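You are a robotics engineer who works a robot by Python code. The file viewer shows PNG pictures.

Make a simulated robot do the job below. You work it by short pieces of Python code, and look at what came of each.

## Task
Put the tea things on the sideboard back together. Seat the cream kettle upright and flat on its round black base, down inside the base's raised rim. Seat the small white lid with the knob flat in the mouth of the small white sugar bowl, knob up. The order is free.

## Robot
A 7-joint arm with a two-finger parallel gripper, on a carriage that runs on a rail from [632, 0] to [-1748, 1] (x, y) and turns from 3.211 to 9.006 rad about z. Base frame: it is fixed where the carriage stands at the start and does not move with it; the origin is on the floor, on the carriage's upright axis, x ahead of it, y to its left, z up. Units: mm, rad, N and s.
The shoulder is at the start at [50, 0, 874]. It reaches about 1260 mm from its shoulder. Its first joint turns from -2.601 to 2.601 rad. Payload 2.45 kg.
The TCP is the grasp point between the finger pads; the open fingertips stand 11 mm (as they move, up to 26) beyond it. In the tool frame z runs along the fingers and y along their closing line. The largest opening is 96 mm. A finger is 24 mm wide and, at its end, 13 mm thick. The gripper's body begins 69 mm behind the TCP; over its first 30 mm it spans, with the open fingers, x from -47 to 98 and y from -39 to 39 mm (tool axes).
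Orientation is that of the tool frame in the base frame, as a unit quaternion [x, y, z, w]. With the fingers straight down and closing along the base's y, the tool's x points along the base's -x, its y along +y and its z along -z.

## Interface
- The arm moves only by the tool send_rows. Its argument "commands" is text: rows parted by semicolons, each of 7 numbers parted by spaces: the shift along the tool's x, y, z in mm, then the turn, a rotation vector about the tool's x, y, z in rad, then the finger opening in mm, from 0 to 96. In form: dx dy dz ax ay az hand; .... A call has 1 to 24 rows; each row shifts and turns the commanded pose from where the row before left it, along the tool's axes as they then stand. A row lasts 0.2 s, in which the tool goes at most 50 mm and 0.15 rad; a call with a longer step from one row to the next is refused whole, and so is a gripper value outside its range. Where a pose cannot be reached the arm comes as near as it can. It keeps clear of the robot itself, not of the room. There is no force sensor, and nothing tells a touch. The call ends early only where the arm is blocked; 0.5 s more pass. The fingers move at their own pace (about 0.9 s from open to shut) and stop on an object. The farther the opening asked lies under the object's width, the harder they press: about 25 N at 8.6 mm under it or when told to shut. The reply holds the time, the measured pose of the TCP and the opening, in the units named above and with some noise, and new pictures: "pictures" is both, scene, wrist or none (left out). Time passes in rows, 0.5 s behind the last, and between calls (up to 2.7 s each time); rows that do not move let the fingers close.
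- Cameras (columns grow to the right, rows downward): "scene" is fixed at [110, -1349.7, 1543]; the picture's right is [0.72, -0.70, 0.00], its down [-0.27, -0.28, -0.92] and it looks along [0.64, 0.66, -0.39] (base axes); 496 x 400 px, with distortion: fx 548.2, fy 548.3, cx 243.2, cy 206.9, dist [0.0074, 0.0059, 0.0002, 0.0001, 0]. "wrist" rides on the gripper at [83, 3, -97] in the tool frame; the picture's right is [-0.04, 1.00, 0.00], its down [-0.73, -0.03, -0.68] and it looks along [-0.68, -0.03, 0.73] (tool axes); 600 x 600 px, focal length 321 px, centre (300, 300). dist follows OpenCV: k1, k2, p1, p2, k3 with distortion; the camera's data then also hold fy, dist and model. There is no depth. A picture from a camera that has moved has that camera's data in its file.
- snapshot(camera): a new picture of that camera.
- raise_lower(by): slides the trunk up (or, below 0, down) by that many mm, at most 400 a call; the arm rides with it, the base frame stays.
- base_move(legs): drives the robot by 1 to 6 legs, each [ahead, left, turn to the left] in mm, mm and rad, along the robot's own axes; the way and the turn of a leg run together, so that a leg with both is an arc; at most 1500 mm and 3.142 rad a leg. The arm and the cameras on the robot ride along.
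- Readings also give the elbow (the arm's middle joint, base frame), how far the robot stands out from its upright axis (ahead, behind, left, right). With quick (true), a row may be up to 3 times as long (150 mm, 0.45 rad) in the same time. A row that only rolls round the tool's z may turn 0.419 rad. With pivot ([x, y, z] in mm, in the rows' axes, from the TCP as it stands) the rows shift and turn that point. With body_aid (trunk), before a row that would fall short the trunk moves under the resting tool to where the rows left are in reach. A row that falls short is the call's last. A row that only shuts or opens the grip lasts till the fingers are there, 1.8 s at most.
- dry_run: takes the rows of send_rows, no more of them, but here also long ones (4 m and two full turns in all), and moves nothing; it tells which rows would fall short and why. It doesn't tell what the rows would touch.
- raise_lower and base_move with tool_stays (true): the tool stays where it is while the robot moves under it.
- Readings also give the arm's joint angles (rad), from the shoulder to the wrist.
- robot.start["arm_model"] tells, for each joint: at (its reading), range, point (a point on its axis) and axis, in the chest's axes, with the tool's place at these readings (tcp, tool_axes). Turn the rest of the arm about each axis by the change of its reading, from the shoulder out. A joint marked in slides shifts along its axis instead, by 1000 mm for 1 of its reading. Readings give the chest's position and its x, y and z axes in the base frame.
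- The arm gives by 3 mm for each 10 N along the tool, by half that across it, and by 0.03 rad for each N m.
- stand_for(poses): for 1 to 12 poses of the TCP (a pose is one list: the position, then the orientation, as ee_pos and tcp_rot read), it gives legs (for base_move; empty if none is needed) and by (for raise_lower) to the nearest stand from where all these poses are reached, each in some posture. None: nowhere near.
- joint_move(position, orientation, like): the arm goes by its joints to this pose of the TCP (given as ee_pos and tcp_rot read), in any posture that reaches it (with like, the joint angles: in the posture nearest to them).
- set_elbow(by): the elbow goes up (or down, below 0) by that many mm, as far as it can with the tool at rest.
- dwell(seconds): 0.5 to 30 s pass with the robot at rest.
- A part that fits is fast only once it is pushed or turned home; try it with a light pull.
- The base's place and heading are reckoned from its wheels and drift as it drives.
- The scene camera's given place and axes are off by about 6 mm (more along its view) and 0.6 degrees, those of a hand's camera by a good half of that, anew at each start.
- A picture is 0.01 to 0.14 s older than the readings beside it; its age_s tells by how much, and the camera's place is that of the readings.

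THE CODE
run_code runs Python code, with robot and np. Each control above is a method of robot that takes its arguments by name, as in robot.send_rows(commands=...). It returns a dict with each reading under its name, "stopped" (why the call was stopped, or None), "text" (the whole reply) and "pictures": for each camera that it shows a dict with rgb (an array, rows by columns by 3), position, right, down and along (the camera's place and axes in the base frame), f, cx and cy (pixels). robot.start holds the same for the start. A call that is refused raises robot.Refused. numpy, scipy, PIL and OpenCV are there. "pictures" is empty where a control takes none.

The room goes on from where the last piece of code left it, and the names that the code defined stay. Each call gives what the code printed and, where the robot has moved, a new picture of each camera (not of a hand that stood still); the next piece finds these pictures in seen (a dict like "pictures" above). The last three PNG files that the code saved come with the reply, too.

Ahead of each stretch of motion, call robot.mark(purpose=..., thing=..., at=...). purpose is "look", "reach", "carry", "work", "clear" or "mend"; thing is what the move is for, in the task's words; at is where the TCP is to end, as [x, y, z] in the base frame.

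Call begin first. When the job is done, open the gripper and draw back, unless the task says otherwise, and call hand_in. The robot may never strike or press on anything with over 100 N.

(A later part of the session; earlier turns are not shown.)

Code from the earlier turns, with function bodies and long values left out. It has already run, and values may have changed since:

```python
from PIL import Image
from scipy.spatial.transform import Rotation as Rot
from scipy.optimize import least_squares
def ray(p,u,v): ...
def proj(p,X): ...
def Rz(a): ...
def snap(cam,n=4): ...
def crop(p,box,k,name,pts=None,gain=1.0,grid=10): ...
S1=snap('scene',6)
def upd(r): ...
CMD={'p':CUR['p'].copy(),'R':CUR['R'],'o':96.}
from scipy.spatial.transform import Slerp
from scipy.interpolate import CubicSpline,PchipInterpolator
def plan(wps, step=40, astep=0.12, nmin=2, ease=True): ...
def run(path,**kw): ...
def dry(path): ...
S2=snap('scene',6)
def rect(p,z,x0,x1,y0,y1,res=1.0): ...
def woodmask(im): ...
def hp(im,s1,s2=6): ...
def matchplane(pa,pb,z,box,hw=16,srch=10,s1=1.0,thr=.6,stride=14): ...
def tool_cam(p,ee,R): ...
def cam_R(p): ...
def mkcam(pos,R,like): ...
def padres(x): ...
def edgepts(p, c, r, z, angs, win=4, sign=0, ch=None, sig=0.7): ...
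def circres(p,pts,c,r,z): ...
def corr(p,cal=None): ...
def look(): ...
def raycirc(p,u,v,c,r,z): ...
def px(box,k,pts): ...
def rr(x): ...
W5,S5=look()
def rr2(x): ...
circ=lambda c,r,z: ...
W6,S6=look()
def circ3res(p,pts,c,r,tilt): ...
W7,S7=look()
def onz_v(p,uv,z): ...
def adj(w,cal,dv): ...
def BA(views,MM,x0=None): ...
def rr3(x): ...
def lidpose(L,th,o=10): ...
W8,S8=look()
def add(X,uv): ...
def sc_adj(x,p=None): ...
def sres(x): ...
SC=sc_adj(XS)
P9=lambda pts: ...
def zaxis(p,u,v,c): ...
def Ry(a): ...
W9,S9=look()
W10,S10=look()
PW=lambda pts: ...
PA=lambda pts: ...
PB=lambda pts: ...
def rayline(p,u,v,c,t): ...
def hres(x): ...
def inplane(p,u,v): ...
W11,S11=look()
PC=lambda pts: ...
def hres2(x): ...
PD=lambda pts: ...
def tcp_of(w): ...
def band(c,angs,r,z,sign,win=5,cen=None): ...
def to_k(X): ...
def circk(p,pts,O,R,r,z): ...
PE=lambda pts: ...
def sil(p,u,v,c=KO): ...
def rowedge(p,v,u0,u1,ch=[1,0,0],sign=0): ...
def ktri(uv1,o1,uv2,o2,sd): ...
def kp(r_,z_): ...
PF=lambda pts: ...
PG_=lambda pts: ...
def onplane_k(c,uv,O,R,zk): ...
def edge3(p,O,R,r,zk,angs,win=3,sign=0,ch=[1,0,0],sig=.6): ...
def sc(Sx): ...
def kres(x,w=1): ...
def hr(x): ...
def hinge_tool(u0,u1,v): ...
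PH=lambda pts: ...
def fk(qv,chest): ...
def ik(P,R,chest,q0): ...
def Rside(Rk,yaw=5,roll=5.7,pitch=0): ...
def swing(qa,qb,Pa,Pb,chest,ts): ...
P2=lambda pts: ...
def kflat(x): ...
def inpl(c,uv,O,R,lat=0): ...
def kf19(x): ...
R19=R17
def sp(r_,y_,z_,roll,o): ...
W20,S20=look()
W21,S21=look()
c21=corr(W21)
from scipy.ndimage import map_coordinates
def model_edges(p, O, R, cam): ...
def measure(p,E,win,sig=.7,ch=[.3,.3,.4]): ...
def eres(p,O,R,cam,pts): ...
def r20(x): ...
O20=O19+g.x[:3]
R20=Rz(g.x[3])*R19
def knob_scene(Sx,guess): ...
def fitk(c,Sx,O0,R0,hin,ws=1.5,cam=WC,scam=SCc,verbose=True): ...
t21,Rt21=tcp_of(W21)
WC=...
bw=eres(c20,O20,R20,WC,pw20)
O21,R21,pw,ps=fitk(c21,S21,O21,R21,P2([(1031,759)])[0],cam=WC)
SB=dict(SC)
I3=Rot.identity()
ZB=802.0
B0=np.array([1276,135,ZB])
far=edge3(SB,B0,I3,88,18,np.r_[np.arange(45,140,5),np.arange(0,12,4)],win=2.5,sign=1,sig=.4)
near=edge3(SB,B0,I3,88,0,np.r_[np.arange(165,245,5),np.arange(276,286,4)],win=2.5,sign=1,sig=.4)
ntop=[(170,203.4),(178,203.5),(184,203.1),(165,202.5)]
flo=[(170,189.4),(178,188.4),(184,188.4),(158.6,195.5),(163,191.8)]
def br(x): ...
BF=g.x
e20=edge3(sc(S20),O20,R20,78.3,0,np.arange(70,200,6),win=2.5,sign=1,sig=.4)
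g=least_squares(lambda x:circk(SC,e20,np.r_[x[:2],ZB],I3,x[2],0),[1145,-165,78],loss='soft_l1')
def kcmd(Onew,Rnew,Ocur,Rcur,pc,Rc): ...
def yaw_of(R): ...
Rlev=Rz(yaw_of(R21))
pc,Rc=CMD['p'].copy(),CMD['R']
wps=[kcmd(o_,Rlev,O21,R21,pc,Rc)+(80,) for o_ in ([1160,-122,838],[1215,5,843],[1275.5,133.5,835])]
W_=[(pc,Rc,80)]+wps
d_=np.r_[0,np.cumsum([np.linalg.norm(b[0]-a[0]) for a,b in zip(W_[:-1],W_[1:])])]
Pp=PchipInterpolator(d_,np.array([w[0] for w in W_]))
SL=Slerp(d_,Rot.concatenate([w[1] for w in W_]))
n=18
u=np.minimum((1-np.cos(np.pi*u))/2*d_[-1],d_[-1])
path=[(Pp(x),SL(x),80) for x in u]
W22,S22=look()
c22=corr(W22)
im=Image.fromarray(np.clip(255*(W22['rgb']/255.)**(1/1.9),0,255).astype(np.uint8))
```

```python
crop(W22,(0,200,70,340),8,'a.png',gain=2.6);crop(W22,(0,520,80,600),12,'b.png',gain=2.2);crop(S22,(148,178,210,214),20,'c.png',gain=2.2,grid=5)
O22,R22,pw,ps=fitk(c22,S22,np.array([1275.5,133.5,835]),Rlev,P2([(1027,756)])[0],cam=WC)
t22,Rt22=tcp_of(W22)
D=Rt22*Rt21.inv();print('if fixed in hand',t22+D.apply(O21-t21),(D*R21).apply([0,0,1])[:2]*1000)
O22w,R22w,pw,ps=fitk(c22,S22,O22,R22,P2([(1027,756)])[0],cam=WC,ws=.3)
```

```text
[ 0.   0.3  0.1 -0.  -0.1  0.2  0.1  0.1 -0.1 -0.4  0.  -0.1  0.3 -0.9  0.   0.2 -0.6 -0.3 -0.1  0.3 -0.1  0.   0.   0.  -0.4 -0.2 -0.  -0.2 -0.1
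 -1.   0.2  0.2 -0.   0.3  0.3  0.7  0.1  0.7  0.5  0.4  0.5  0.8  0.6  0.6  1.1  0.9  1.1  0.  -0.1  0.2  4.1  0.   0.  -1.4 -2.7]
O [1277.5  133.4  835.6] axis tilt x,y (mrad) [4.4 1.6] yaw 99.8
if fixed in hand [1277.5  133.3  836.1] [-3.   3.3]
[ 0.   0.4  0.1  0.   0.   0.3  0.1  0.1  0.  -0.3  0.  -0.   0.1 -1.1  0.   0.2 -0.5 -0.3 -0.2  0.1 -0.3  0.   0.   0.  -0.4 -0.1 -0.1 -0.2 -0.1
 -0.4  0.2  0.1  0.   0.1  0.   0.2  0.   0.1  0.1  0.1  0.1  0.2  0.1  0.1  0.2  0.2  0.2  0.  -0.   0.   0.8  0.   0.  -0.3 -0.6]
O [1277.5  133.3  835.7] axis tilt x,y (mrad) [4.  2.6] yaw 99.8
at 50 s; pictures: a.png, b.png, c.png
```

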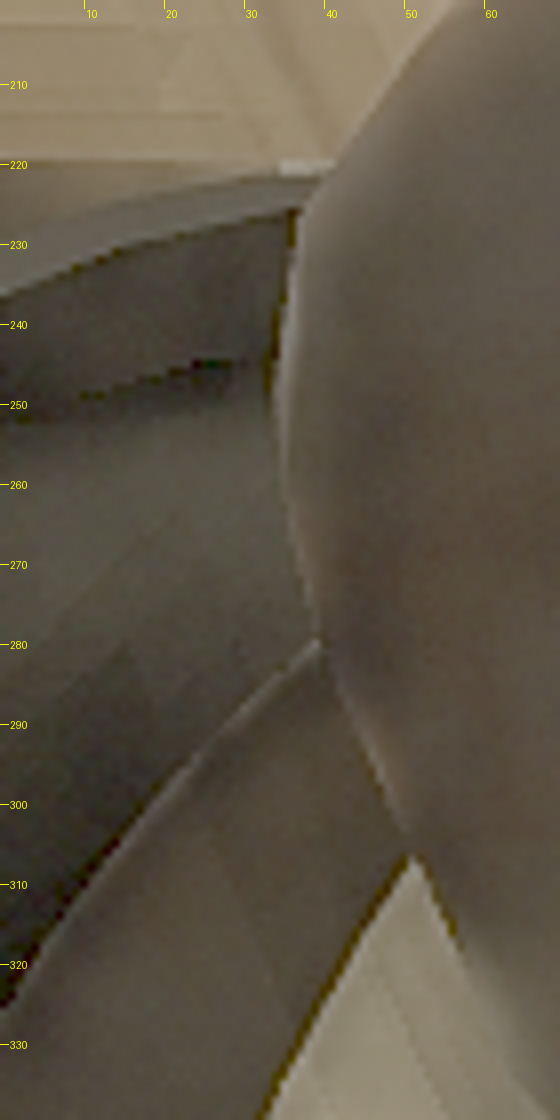

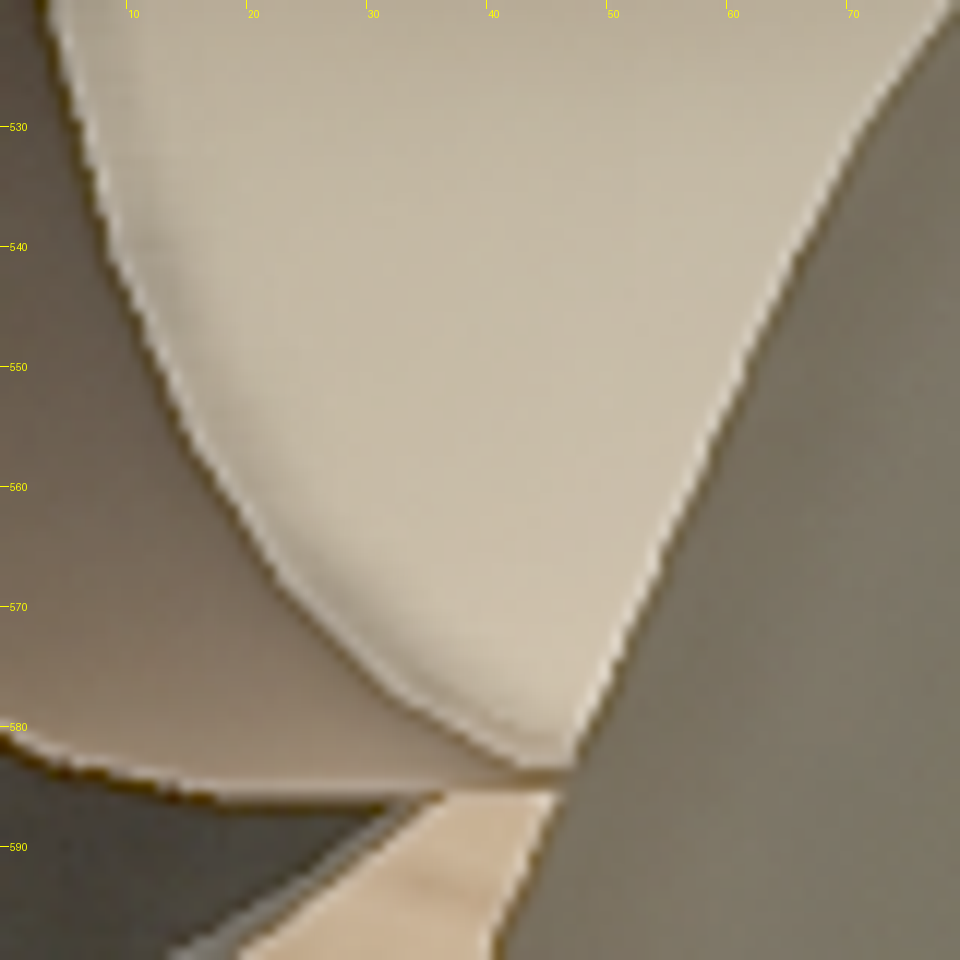

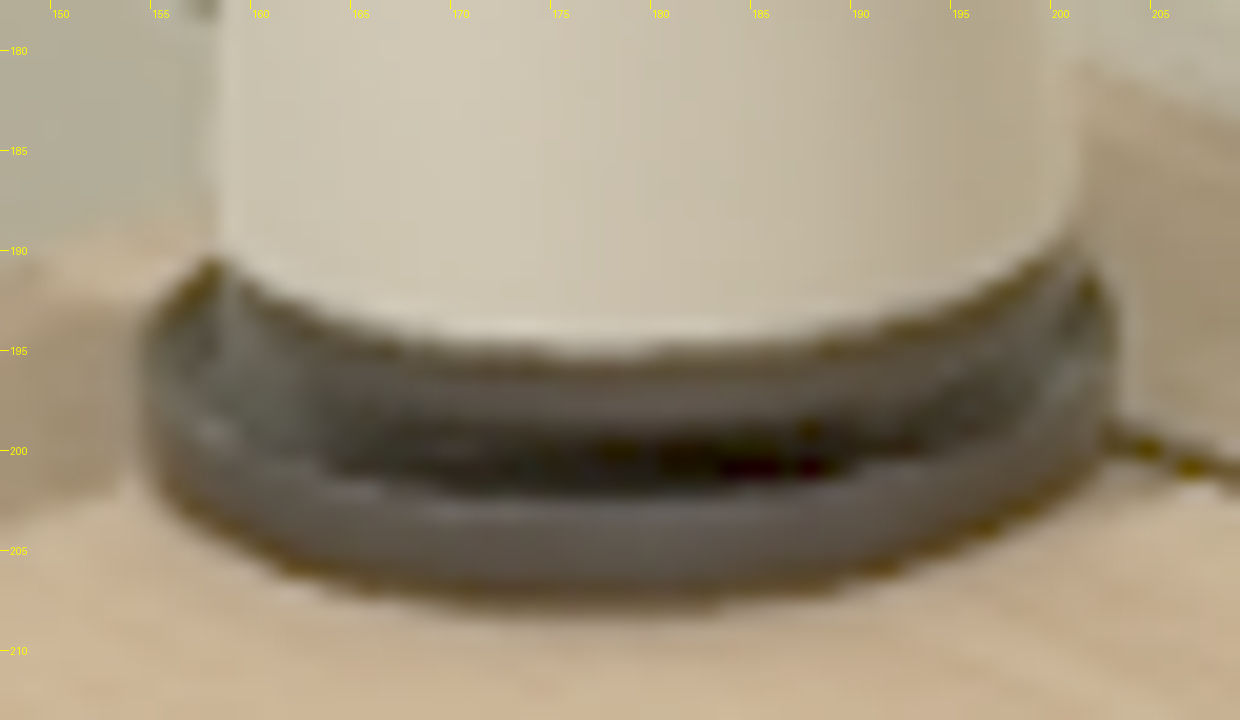

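```python
up_o=px((0,200),8,[(0,228),(100,205),(200,184),(275,174)]);up_i=px((0,200),8,[(0,298),(100,255),(200,231),(290,211)])
lo_o=px((0,520),12,[(243,956),(330,893),(400,835),(440,800)]);lo_i=px((0,520),12,[(170,956),(260,905),(330,858),(395,808)])
kb=px((0,200),8,[(0,1010),(80,885),(160,790),(240,712),(315,642)])+px((0,520),12,[(10,742),(90,780),(180,800),(300,808)])
kt=px((0,200),8,[(410,860),(350,950),(300,1035),(265,1110)])+px((0,520),12,[(48,20),(100,230),(190,450),(285,595),(400,705),(510,770)])
print('kettle band top',np.round(circk(c22,kt,O22,R22,78.3,13.8),1),'bottom',np.round(circk(c22,kb,O22,R22,78.3,0),1))
g=least_squares(lambda x:np.r_[circk(c22,kt,O22+[x[0],x[1],0],R22,x[2],13.8),circk(c22,kb,O22+[x[0],x[1],0],R22,x[2],x[3])],[0,0,78.3,0]);print('kettle',g.x,np.round(g.fun,1));KX=g.x
for z in (819,821,823,825):
    g=least_squares(lambda x:np.r_[circk(c22,up_o+lo_o,np.r_[x[:2],z],I3,89.3,0),circk(c22,up_i+lo_i,np.r_[x[:2],z],I3,x[2],0)],[1275,134,85]);print(z,g.x,np.round(g.fun,1))
# scene lateral centres
def lr(Sx,v,a,b,sg): return rowedge(Sx,v,a,b,[.4,.4,.2],sg)
bl=np.mean([lr(S22,v,151,158,-1) for v in (195,196,197)]);br_=np.mean([lr(S22,v,200,207,1) for v in (194,195,196)]);print(bl,br_)
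o_=SC['position'];
def latoff(u,v,P):
    o,d=ray(SC,u,v);n=np.array([d[1],-d[0]]);n/=np.linalg.norm(n);return (o[:2]-P[:2])@n,n
Pb=np.array([1275.5,133.5,0])
print('base L,R',latoff(bl,196,Pb),latoff(br_,195,Pb))
for v in (184,186,188):
    kl=rowedge(S22,v,155,162,[1,0,-.2],1);kr=rowedge(S22,v,198,205,[0,.3,1],-1);print(v,kl,kr,latoff(kl,v,Pb)[0].round(1),latoff(kr,v,Pb)[0].round(1))
print('kettle by hand frame',latoff(*proj(SC,O22+[0,0,20])[0],Pb))
```

```text
kettle band top [0.7 0.9 1.  0.8 0.9 1.  1.1 1.2 1.3 1.5] bottom [1.  1.3 1.1 0.8 0.9 1.2 1.5 1.6 1.8]
kettle [ 0.4 -1.  80.2 -0.2] [-0.1  0.   0.2  0.  -0.1 -0.1 -0.  -0.  -0.   0.1  0.   0.3  0.1 -0.2 -0.2 -0.2 -0.   0.   0.2]
819 [1268.4  144.7   87.6] [-0.3  0.2  1.2  2.  -0.3  0.3  0.7  0.9 -2.  -0.7  0.3  1.6 -1.  -0.   0.6  1.1]
821 [1270.9  144.1   87.4] [ 0.   0.1  0.7  1.2 -0.4  0.   0.2  0.3 -1.4 -0.5  0.   1.  -0.6  0.1  0.5  0.8]
823 [1273.   143.7   87.4] [ 0.3  0.1  0.3  0.6 -0.3 -0.1 -0.1 -0.1 -0.9 -0.4 -0.2  0.4 -0.2  0.2  0.5  0.6]
825 [1274.8  143.7   87.4] [ 0.7  0.2  0.1  0.1 -0.2 -0.2 -0.4 -0.5 -0.4 -0.2 -0.4 -0.1  0.1  0.3  0.4  0.4]
154.4999999999998 203.39999999999978
base L,R (np.float64(-88.26644291035689), array([ 0.8, -0.6])) (np.float64(88.34950394377893), array([ 0.8, -0.7]))
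184 158.19999999999982 201.4999999999998 -72.7 82.4
186 158.19999999999982 201.4999999999998 -73.1 82.2
188 158.4999999999998 200.79999999999984 -72.4 79.5
kettle by hand frame (np.float64(1.6255936388361079), array([ 0.8, -0.6]))
at 50 s; pictures: none, as the robot has not moved
```

```python
S22c=sc(S22)
def pxres(p,pts,O,R,r,z):
    a=np.linspace(0,2*np.pi,721);X=O+R.apply(np.stack([r*np.cos(a),r*np.sin(a),np.full_like(a,z)],1));ok=(X-p['position'])@p['along']>20
    U=proj(p,X);U[~ok]=1e5;out=[];sg=np.sign(circk(p,pts,O,R,r,z))
    for q_,s_ in zip(np.array(pts),sg):
        k=np.argmin(np.linalg.norm(U[:-1]-q_,axis=1));t=U[k+1]-U[k-1 if k else -2];t/=np.linalg.norm(t);d=q_-U[k];out.append(s_*abs(d[0]*t[1]-d[1]*t[0]))
    return np.array(out)
Bq=np.array([BF[0],BF[1],ZB])
s_near=edge3(S22c,Bq,I3,88.5,0,np.arange(175,295,6),win=2,sign=1,sig=.4)
s_kt=edge3(S22c,O22,R22,78.3,13.8,np.arange(60,205,8),win=2.5,sign=-1,sig=.4)
s_in=px((148,178),20,[(480,497),(540,501),(620,503),(700,498),(780,490),(860,477),(400,484)])
def joint(x,show=False):
    Ok=O22+x[:3];rk=x[3];B=np.array([x[4],x[5],x[6]]);ro,ri,h=x[7:10];S_=dict(SC);S_['cx']=SC['cx']+x[10];S_['cy']=SC['cy']+x[11];fs=x[12]
    cw=dict(c22);cw['f']=c22['f']*(1+fs/100)
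    def lat(u,v,P):
        o,d=ray(S_,u,v);n=np.array([d[1],-d[0]]);n/=np.linalg.norm(n);return (o[:2]-P[:2])@n
    parts=dict(kt=pxres(cw,kt,Ok,R22,rk,13.8)/1.,kb=pxres(cw,kb,Ok,R22,rk,0)/1.,
      ro=pxres(cw,up_o+lo_o,B,I3,ro,0)/1.,ri=pxres(cw,up_i+lo_i,B,I3,ri,0)/1.,
      far=pxres(S_,far,B,I3,ro,0)/.5,near=pxres(S_,s_near,B,I3,ro,-h)/.5,sin=pxres(S_,s_in,B,I3,ri,0)/.4,skt=pxres(S_,s_kt,Ok,R22,rk,13.8)/.5,
      lat=np.array([lat(bl,196,B)+ro,lat(br_,195,B)-ro,lat(158.2,186,Ok)+rk-1,lat(201.5,186,Ok)-rk+1])/.7,
      pri=np.r_[x[:3]/1.5,x[10:12]/1.5,fs/.5,(x[6]-h-803)/1.5])
    if show:
        for k,v in parts.items(): print(k,np.round(v,1))
    return np.concatenate(list(parts.values()))
g=least_squares(joint,[0,0,0,79,1275,138,823,89,86,19,0,0,0],loss='soft_l1',diff_step=None,x_scale=1.0);print(g.x);joint(g.x,True)
print('kettle',O22+g.x[:3],'base',g.x[4:7],'base - kettle',g.x[4:7]-O22-g.x[:3]);print(np.sqrt(np.diag(np.linalg.inv(g.jac.T@g.jac))))
JX=g.x
ch_=px((0,200),8,[(0,425),(100,398),(200,366),(260,358)])
for dz in (-4,-6,-8,-10): print('chamfer foot r',dz,(circk(c22,ch_,g.x[4:7],I3,0,dz)).round(1))
```

```text
[  -1.9    3.     2.4   78.1 1274.8  143.5  824.7   89.1   87.2   20.6    1.9    1.5    0.4]
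kt [-0.1  0.2  0.5  0.2  0.   0.   0.1  0.1  0.   0.3]
kb [-0.2  0.4 -0.  -0.7 -0.6 -1.1 -0.3 -0.   0.5]
ro [ 1.9  0.7  0.5  0.5 -0.2 -0.2 -0.4 -0.5]
ri [-1.1 -0.4 -0.6  0.2  0.3  0.8  1.   0.9]
far [-0.2 -0.2 -0.   0.2 -0.1 -0.6 -0.4 -0.3 -0.5 -0.3 -0.4 -0.2 -0.4 -0.4 -0.5 -0.5 -0.4 -0.4 -0.4 -0.3 -0.2 -0.4]
near [-0.5 -0.4 -0.1 -0.   0.  -0.3  0.4  0.2  0.   0.1  0.3  0.2 -0.3  0.2 -0.2 -0.1 -0.3 -0.3 -0.1  0.2]
sin [-0.7 -0.6 -0.3 -0.4 -0.2  0.1 -1.1]
skt [ 0.4  0.7  0.3  0.1  0.2  0.   0.1 -0.4 -0.1 -0.4 -0.5 -0.1 -0.3 -0.1 -0.  -0.  -0.2 -0.3 -0.8]
lat [ 1.2 -0.7 -1.   0.5]
pri [-1.3  2.   1.6  1.3  1.   0.7  0.7]
kettle [1275.6  136.4  838. ] base [1274.8  143.5  824.7] base - kettle [ -0.8   7.1 -13.4]
[0.7 1.  0.5 0.4 0.9 1.  0.8 0.5 0.5 0.7 0.3 0.2 0.7]
chamfer foot r -4 [79.6 79.  79.1 78.9]
chamfer foot r -6 [78.8 78.3 78.6 78.5]
chamfer foot r -8 [78.  77.6 78.2 78.3]
chamfer foot r -10 [77.2 77.1 77.9 78.1]
at 50 s; pictures: none, as the robot has not moved
```

```python
robot.mark(purpose='carry',thing='cream kettle',at=[1268,229,922])
p0=CMD['p'].copy();RC=CMD['R']
path=[(p0+d,RC,80) for d in ([-.3,1.8,-1.5],[-.8,5,-5.5],[-1,6.6,-9.5],[-1,7,-11.5])]
r=run(path)
W23,S23=look();c23=corr(W23)
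crop(W23,(0,200,70,340),8,'a.png',gain=2.6);crop(W23,(0,520,80,600),12,'b.png',gain=2.2);crop(S23,(148,178,210,214),20,'c.png',gain=2.2,grid=5)
O23,R23,pw,ps=fitk(c23,S23,O22+[-1,7,-11.5],R22,P2([(1027,756)])[0],cam=WC,ws=.3)
```

```text
stopped None | pos [1267.3  230.7  933. ] err [ 1.5  1.  -4.1] rot err mrad [29.8  0.1  3.1] open 78.7 joints [-0.314, 1.278, 0.143, 0.157, 0.761, 0.412, 0.766] t 51.1 chest [307.9, 0.6, 1152.1]
[ 0.   0.3  0.1 -0.  -0.1  0.2  0.2  0.2  0.1 -0.3  0.   0.1 -0.  -1.   0.   0.7 -0.7 -0.4 -0.2  0.1 -0.4  0.   0.   0.  -0.3 -0.1 -0.  -0.1 -0.1
 -0.4  0.4  0.  -0.   0.   0.   0.2  0.1  0.1  0.1  0.1  0.1  0.1  0.1  0.1  0.1  0.1  0.2 -0.   0.   0.   0.   0.   0.  -0.2 -0.4]
O [1276.5  139.8  823.9] axis tilt x,y (mrad) [3.  2.8] yaw 99.9
at 51 s; pictures: scene, wrist, a.png, b.png, c.png
```

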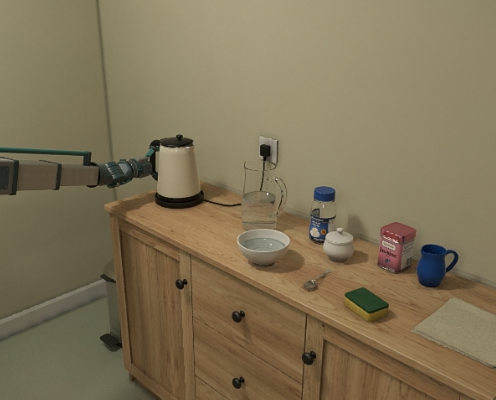

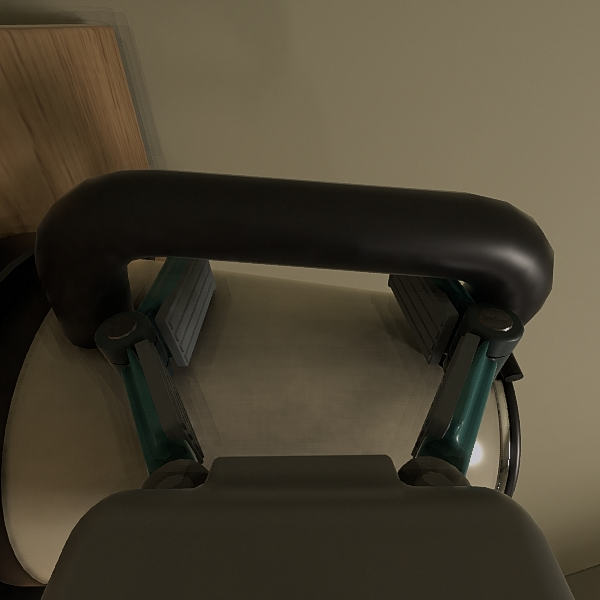

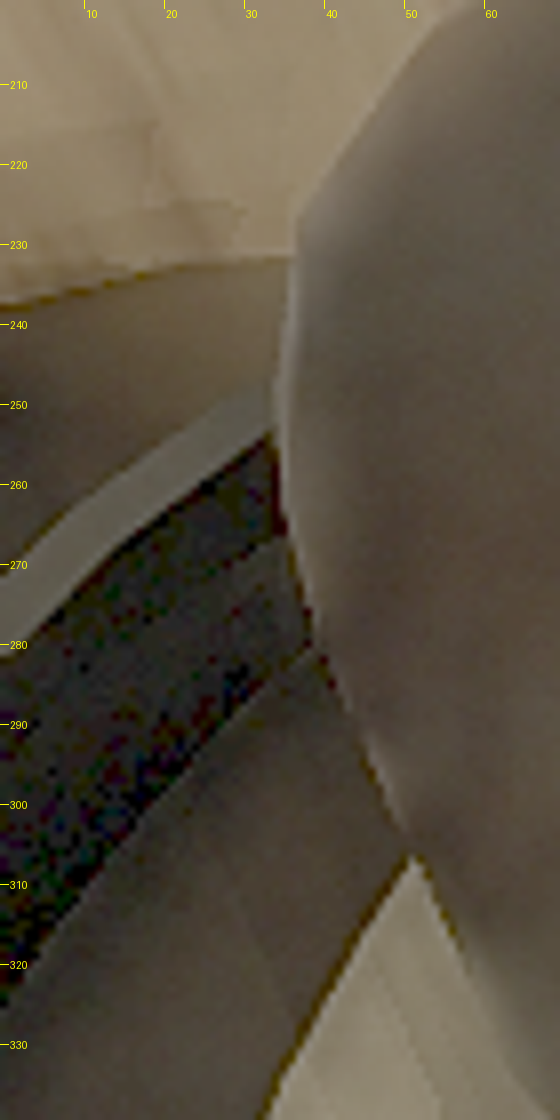

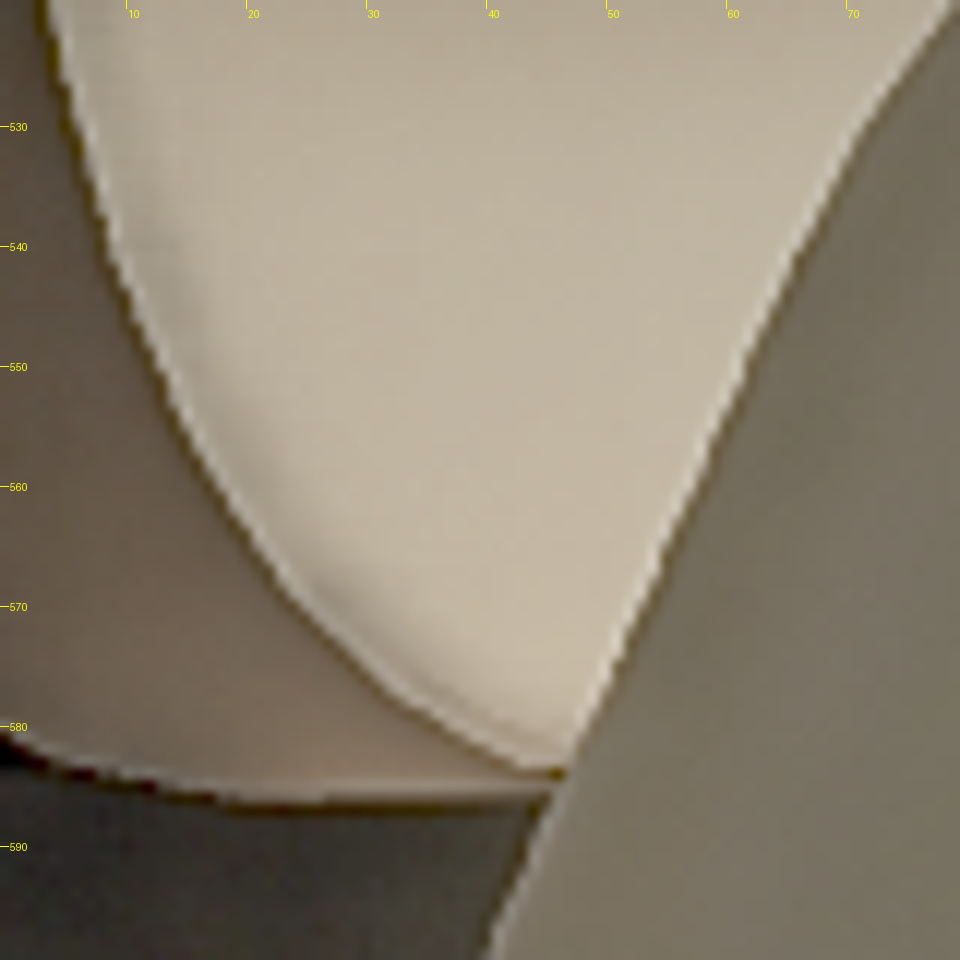

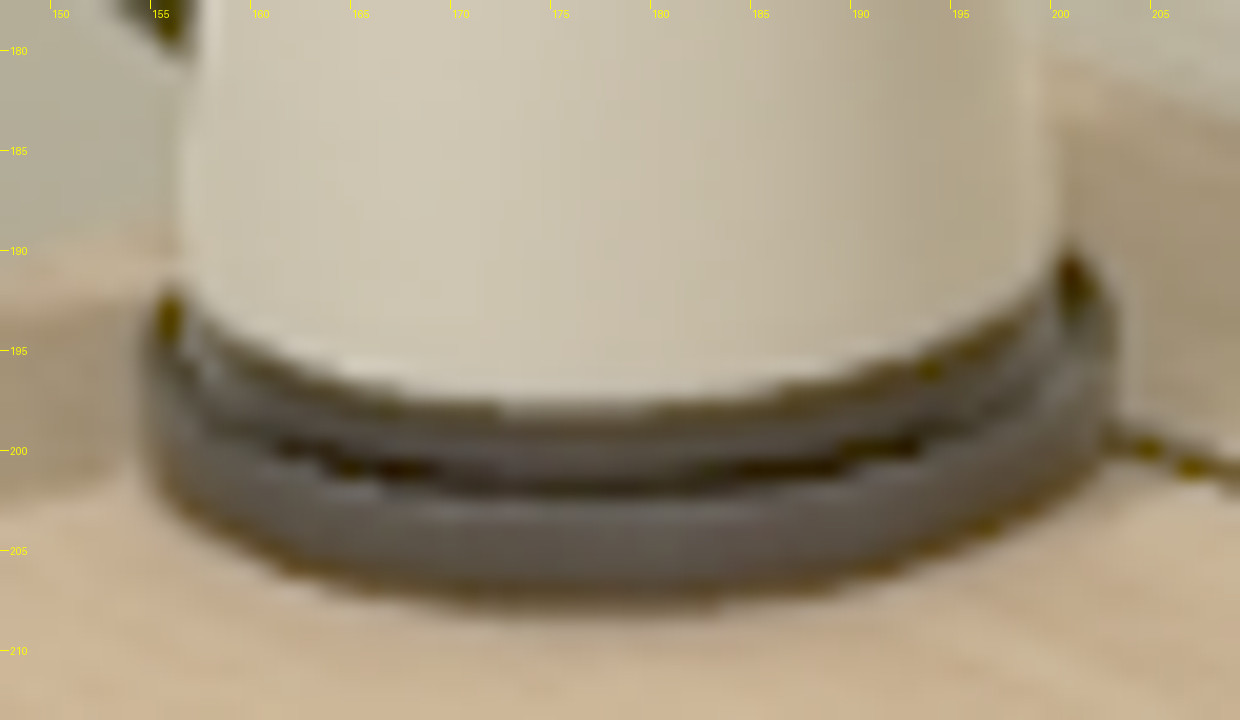

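```python
up_o2=px((0,200),8,[(0,572),(100,490),(200,425),(270,380)]);up_i2=px((0,200),8,[(0,660),(100,565),(200,487),(270,437)])
kl=np.mean([rowedge(S23,v,154,160,[1,0,-.2],1) for v in (186,188)]);kr=np.mean([rowedge(S23,v,197,203,[0,.3,1],-1) for v in (186,188)]);print(kl,kr)
S23c=sc(S23);s_kt2=edge3(S23c,O23,R23,78.3,13.8,np.arange(60,205,8),win=2.5,sign=-1,sig=.4)
def joint2(x,show=False):
    Ok=O23+x[:3]+x[13:16];rk=x[3];B=np.array([x[4],x[5],x[6]]);ro,ri,h=x[7:10];S_=dict(SC);S_['cx']=SC['cx']+x[10];S_['cy']=SC['cy']+x[11]
    cw=dict(c23);cw['f']=c22['f']*(1+x[12]/100);cw['position']=c23['position']+x[13:16]
    def lat(u,v,P):
        o,d=ray(S_,u,v);n=np.array([d[1],-d[0]]);n/=np.linalg.norm(n);return (o[:2]-P[:2])@n
    parts=dict(kt=pxres(cw,kt,Ok,R23,rk,13.8),kb=pxres(cw,kb,Ok,R23,rk,0),ro=pxres(cw,up_o2,B,I3,ro,0),ri=pxres(cw,up_i2,B,I3,ri,0),skt=pxres(S_,s_kt2,Ok,R23,rk,13.8)/.5,lat=np.array([lat(kl,187,Ok)+rk-1,lat(kr,187,Ok)-rk+1])/.7,pri=x[13:16]/1.)
    if show:
        for k,v in parts.items(): print(k,np.round(v,1))
    return np.r_[joint(x[:13]),np.concatenate(list(parts.values()))]
g=least_squares(joint2,np.r_[JX,0,0,0],loss='soft_l1');print(g.x);joint2(g.x,True)
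print('base - kettle',g.x[4:7]-(O23+g.x[:3]+g.x[13:16]))
```

```text
156.49999999999986 200.2999999999998
[  -1.7    2.5    2.2   78.5 1274.9  143.1  824.    89.6   87.3   20.2    1.7    1.4    0.3   -0.3    0.7    0.2]
kt [-0.1  0.2  0.5  0.2  0.2  0.2  0.3  0.3  0.3  0.5]
kb [-0.1  0.5  0.  -0.7 -0.6 -0.6  0.1  0.3  0.7]
ro [ 1.3  0.8 -0.   0.2]
ri [-0.4 -0.5 -0.7 -0.3]
skt [ 0.4 -0.  -0.1  0.   0.1 -0.1  0.4  0.1 -0.  -0.1  0.1  0.3 -0.2 -0.3 -0.  -0.4 -0.4 -0.3 -0.1]
lat [-1.8  1.7]
pri [-0.3  0.7  0.2]
base - kettle [ 0.4  0.  -2.2]
at 51 s; pictures: none, as the robot has not moved
```

```python
p0=CMD['p'].copy();RC=CMD['R'];Rx=lambda a: Rot.from_rotvec([a,0,0])
path=[(p0+[.3,0,-3],RC,80),(p0+[.4,0,-7],RC,80),(p0+[.4,0,-10.5],RC,80),(p0+[.4,0,-13],Rx(.008)*RC,80),(p0+[.4,0,-15.5],Rx(.018)*RC,80),(p0+[.4,0,-18],Rx(.028)*RC,80)]
r=run(path)
W24,S24=look();c24=corr(W24)
im=Image.fromarray(np.clip(255*(W24['rgb']/255.)**(1/2.1),0,255).astype(np.uint8));im.resize((1200,1200),Image.BICUBIC).save('a.png');crop(S24,(110,115,220,220),11,'b.png',gain=1.7);crop(S24,(148,178,210,214),20,'c.png',gain=2.2,grid=5)
```

```text
stopped None | pos [1268.5  231.2  922.6] err [2.3 1.5 3.5] rot err mrad [ 3.9 -4.   1.2] open 78.7 joints [-0.314, 1.262, 0.145, 0.159, 0.733, 0.426, 0.799] t 52.5 chest [307.7, -0.7, 1151.5]
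at 53 s; pictures: scene, wrist, a.png, b.png, c.png
```

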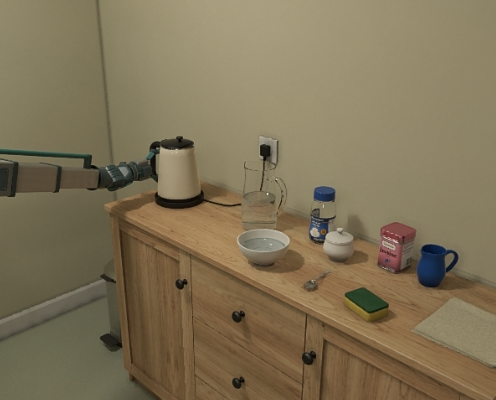

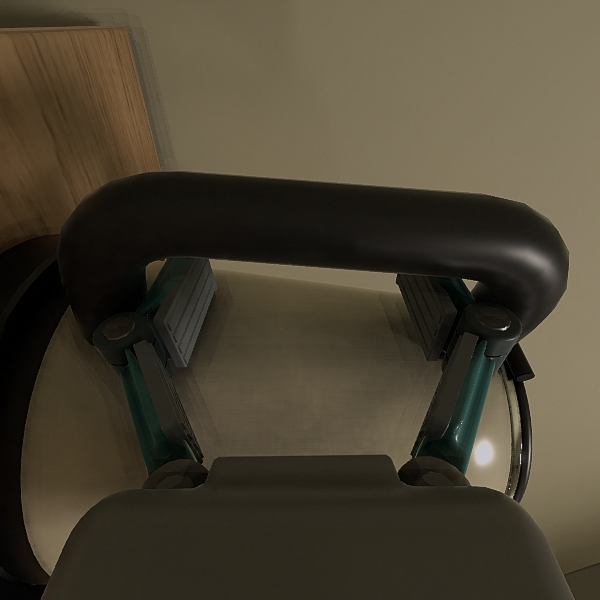

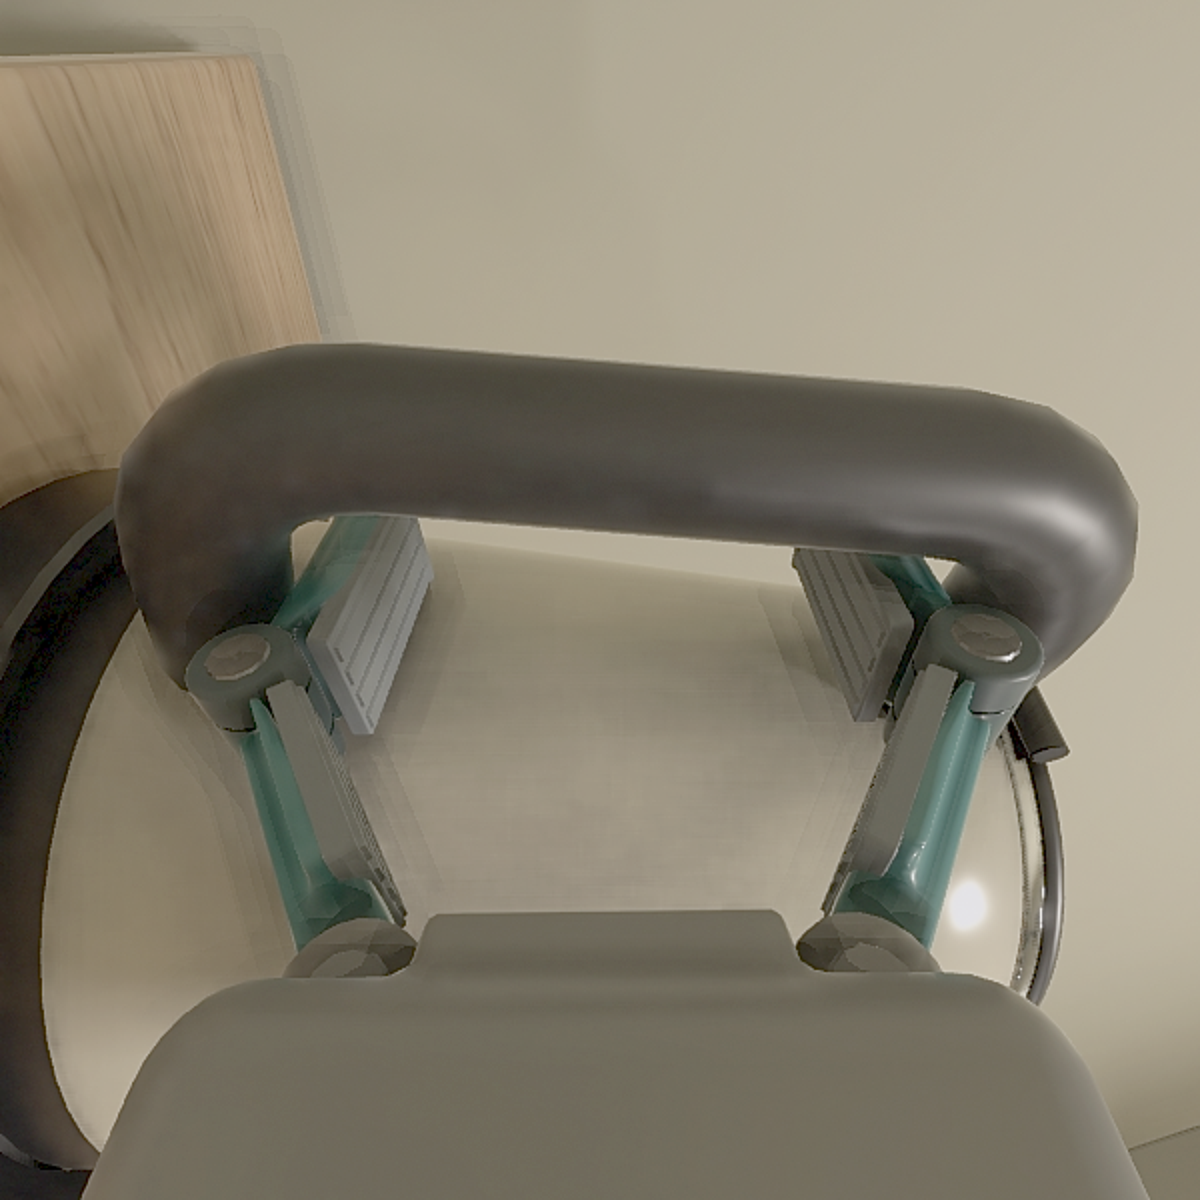

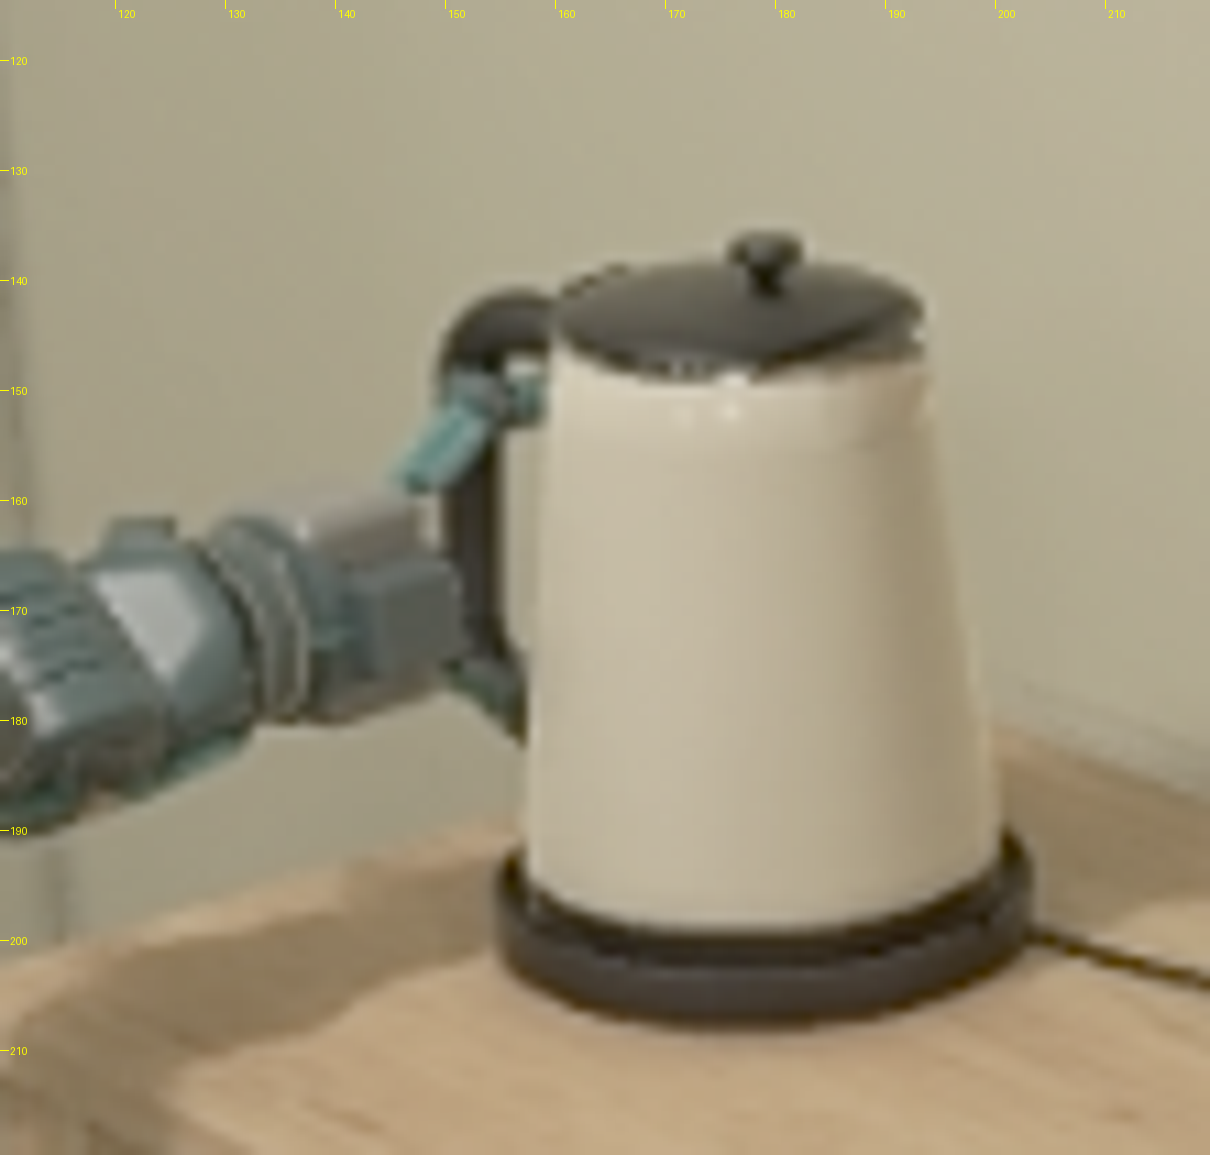

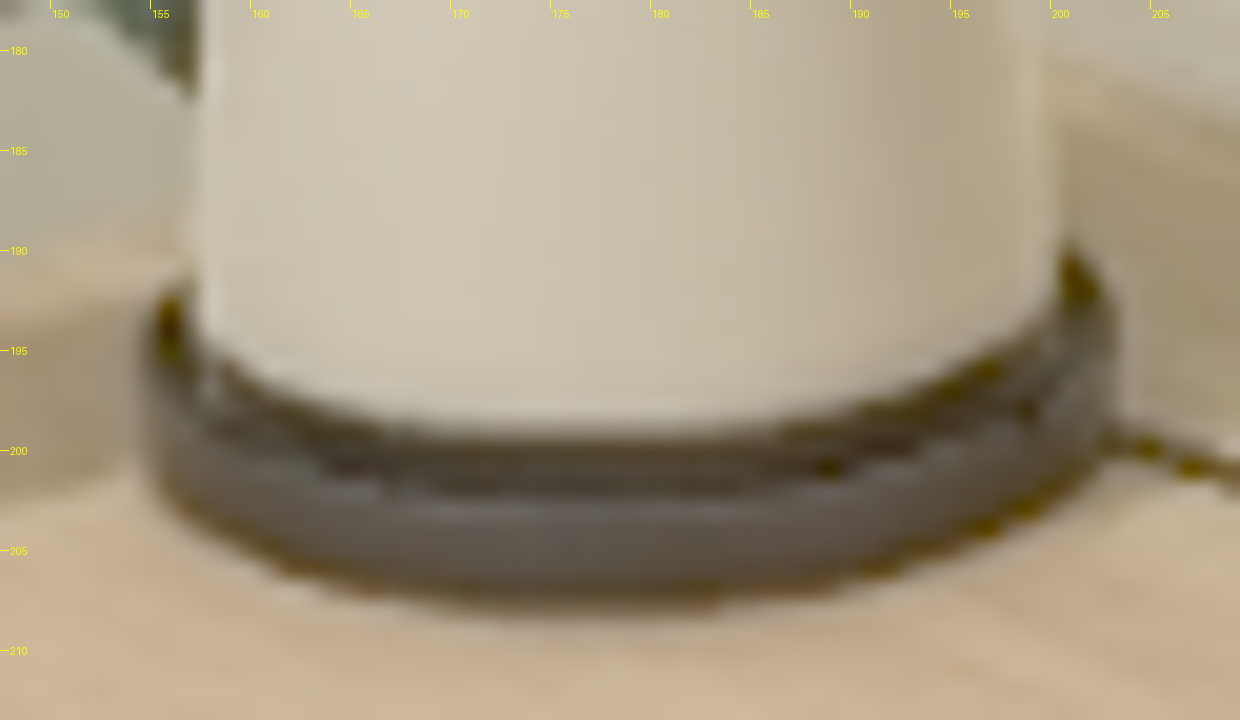

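```python
O24,R24,pw,ps=fitk(c24,S24,O23+[0,0,-6],R23,P2([(1050,755)])[0],cam=WC,ws=1)
print('moved',O24-O23)
crop(W24,(0,220,90,400),6,'a.png',gain=2.8);crop(W24,(0,520,80,600),10,'b.png',gain=2.6)
for Sx in (S23,S24):
    print([round(float(x),2) for x in [(lambda col:(np.argmin(np.gradient(map_coordinates(col,[np.arange(190,204,.05)],order=3)))*.05+190))(Sx['rgb'][:,u].astype(float).mean(1)) for u in (160,165,170,178,186,192,197)]])
```

```text
[ 0.   0.  -0.1  0.   0.   0.  -0.1 -0.2  0.2  0.  -0.1  0.1 -1.7  5.6  0.   1.  -0.6 -0.4 -0.2 -0.4 -0.1  0.   0.   0.   0.   0.6 -0.3 -0.3 -0.1
 -0.4  0.3  0.2  0.1  0.3  0.4  0.5  0.1  0.2  0.2  0.4  0.3  0.6  0.4  0.3  0.5  0.3  0.7 -0.1 -0.1 -0.1  3.   0.   0.  -0.6 -1.5]
O [1278.4  140.6  818.2] axis tilt x,y (mrad) [-1.3  0.2] yaw 99.8
moved [ 2.   0.8 -5.7]
[194.55, 196.55, 197.45, 197.55, 196.7, 195.45, 193.35]
[196.15, 197.75, 198.7, 198.8, 198.5, 197.3, 194.65]
at 53 s; pictures: a.png, b.png
```

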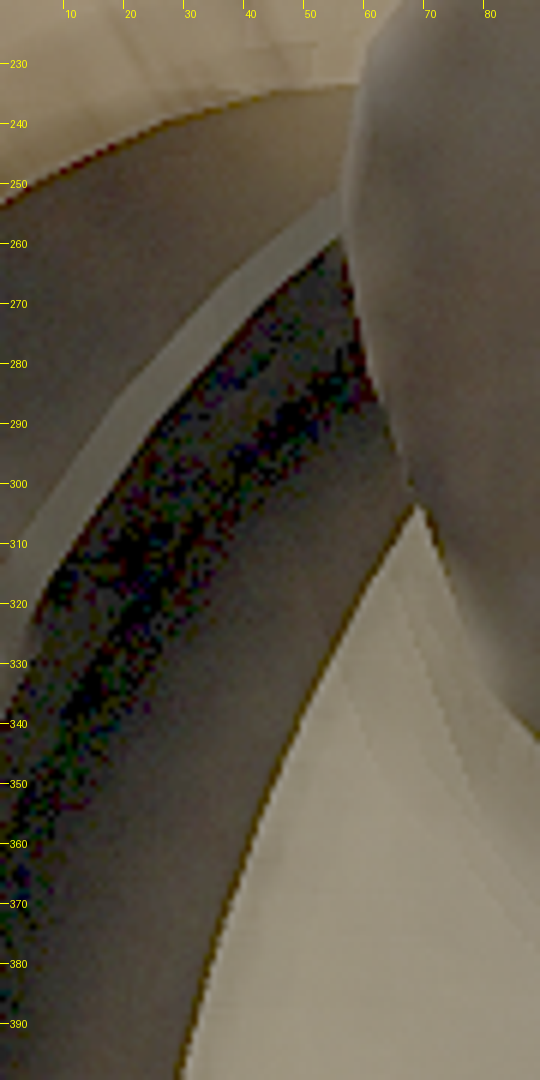

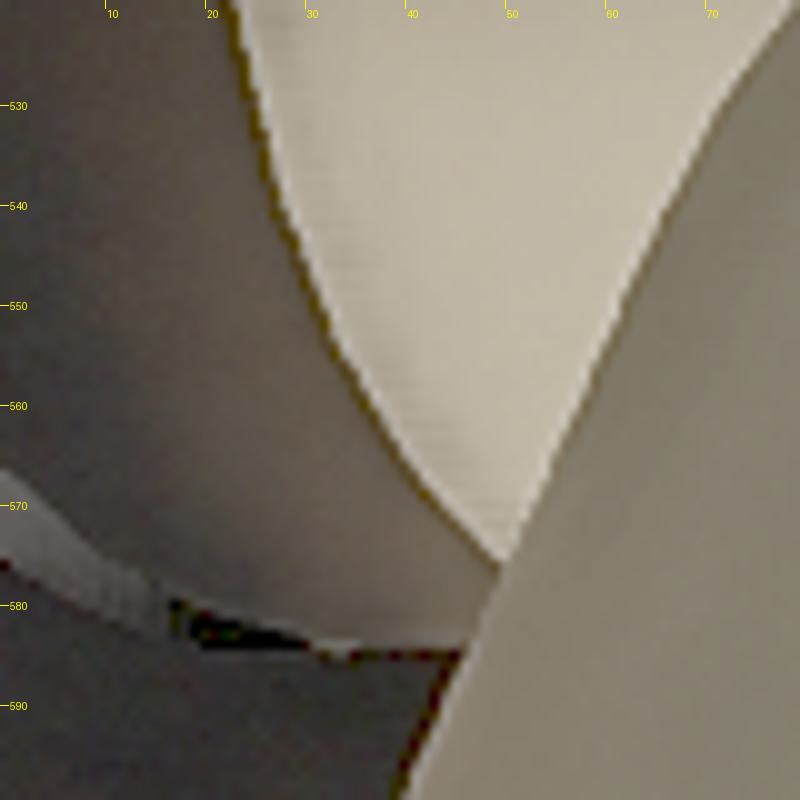

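```python
t24,Rt24=tcp_of(W24);print('TCP in kettle',R24.inv().apply(t24-O24))
Rk=Rz(yaw_of(R24));offR=np.array([1.5,.6,0])
Rout=Rside(R19,roll=1.5);zo=Rout.apply([0,0,1])
yk=R24.inv().apply(t24-O24)[1]
P1=O24+Rk.apply([91.5,yk+3,106.5])-offR
print(CMD['p'],P1)
robot.mark(purpose='clear',thing='cream kettle',at=list(map(float,P1-zo*125+[0,0,25])))
mid=Slerp([0,1],Rot.concatenate([CMD['R'],Rout]))(.5)
path=[((CMD['p']+P1)/2+[0,0,.8],mid,70),(P1,Rout,62),(P1-zo*5,Rout,62),(P1-zo*18,Rout,62),(P1-zo*40,Rout,62),(P1-zo*68+[0,0,2],Rout,66),(P1-zo*98+[0,0,12],Rout,78),(P1-zo*118+[0,0,21],Rout,90),(P1-zo*125+[0,0,25],Rout,96)]
dry(path)
r=run(path)
W25,S25=look();c25=corr(W25)
im=Image.fromarray(np.clip(255*(W25['rgb']/255.)**(1/2.1),0,255).astype(np.uint8));im.resize((1200,1200),Image.BICUBIC).save('a.png');crop(S25,(110,115,220,220),11,'b.png',gain=1.7)
```

```text
TCP in kettle [ 90.4  -5.4 105.8]
[1266.2  229.7  919.1] [1263.7  230.6  924.7]
9 every row is in reach
stopped None | pos [1139.6  227.4  948.7] err [ 0.9  0.5 -1. ] rot err mrad [ 0.2 -1.6  2.3] open 95.9 joints [-0.375, 1.248, 0.084, 0.098, 0.836, 0.466, 0.763] t 54.8 chest [307.6, -0.2, 1152.2]
at 55 s; pictures: scene, wrist, a.png, b.png
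```

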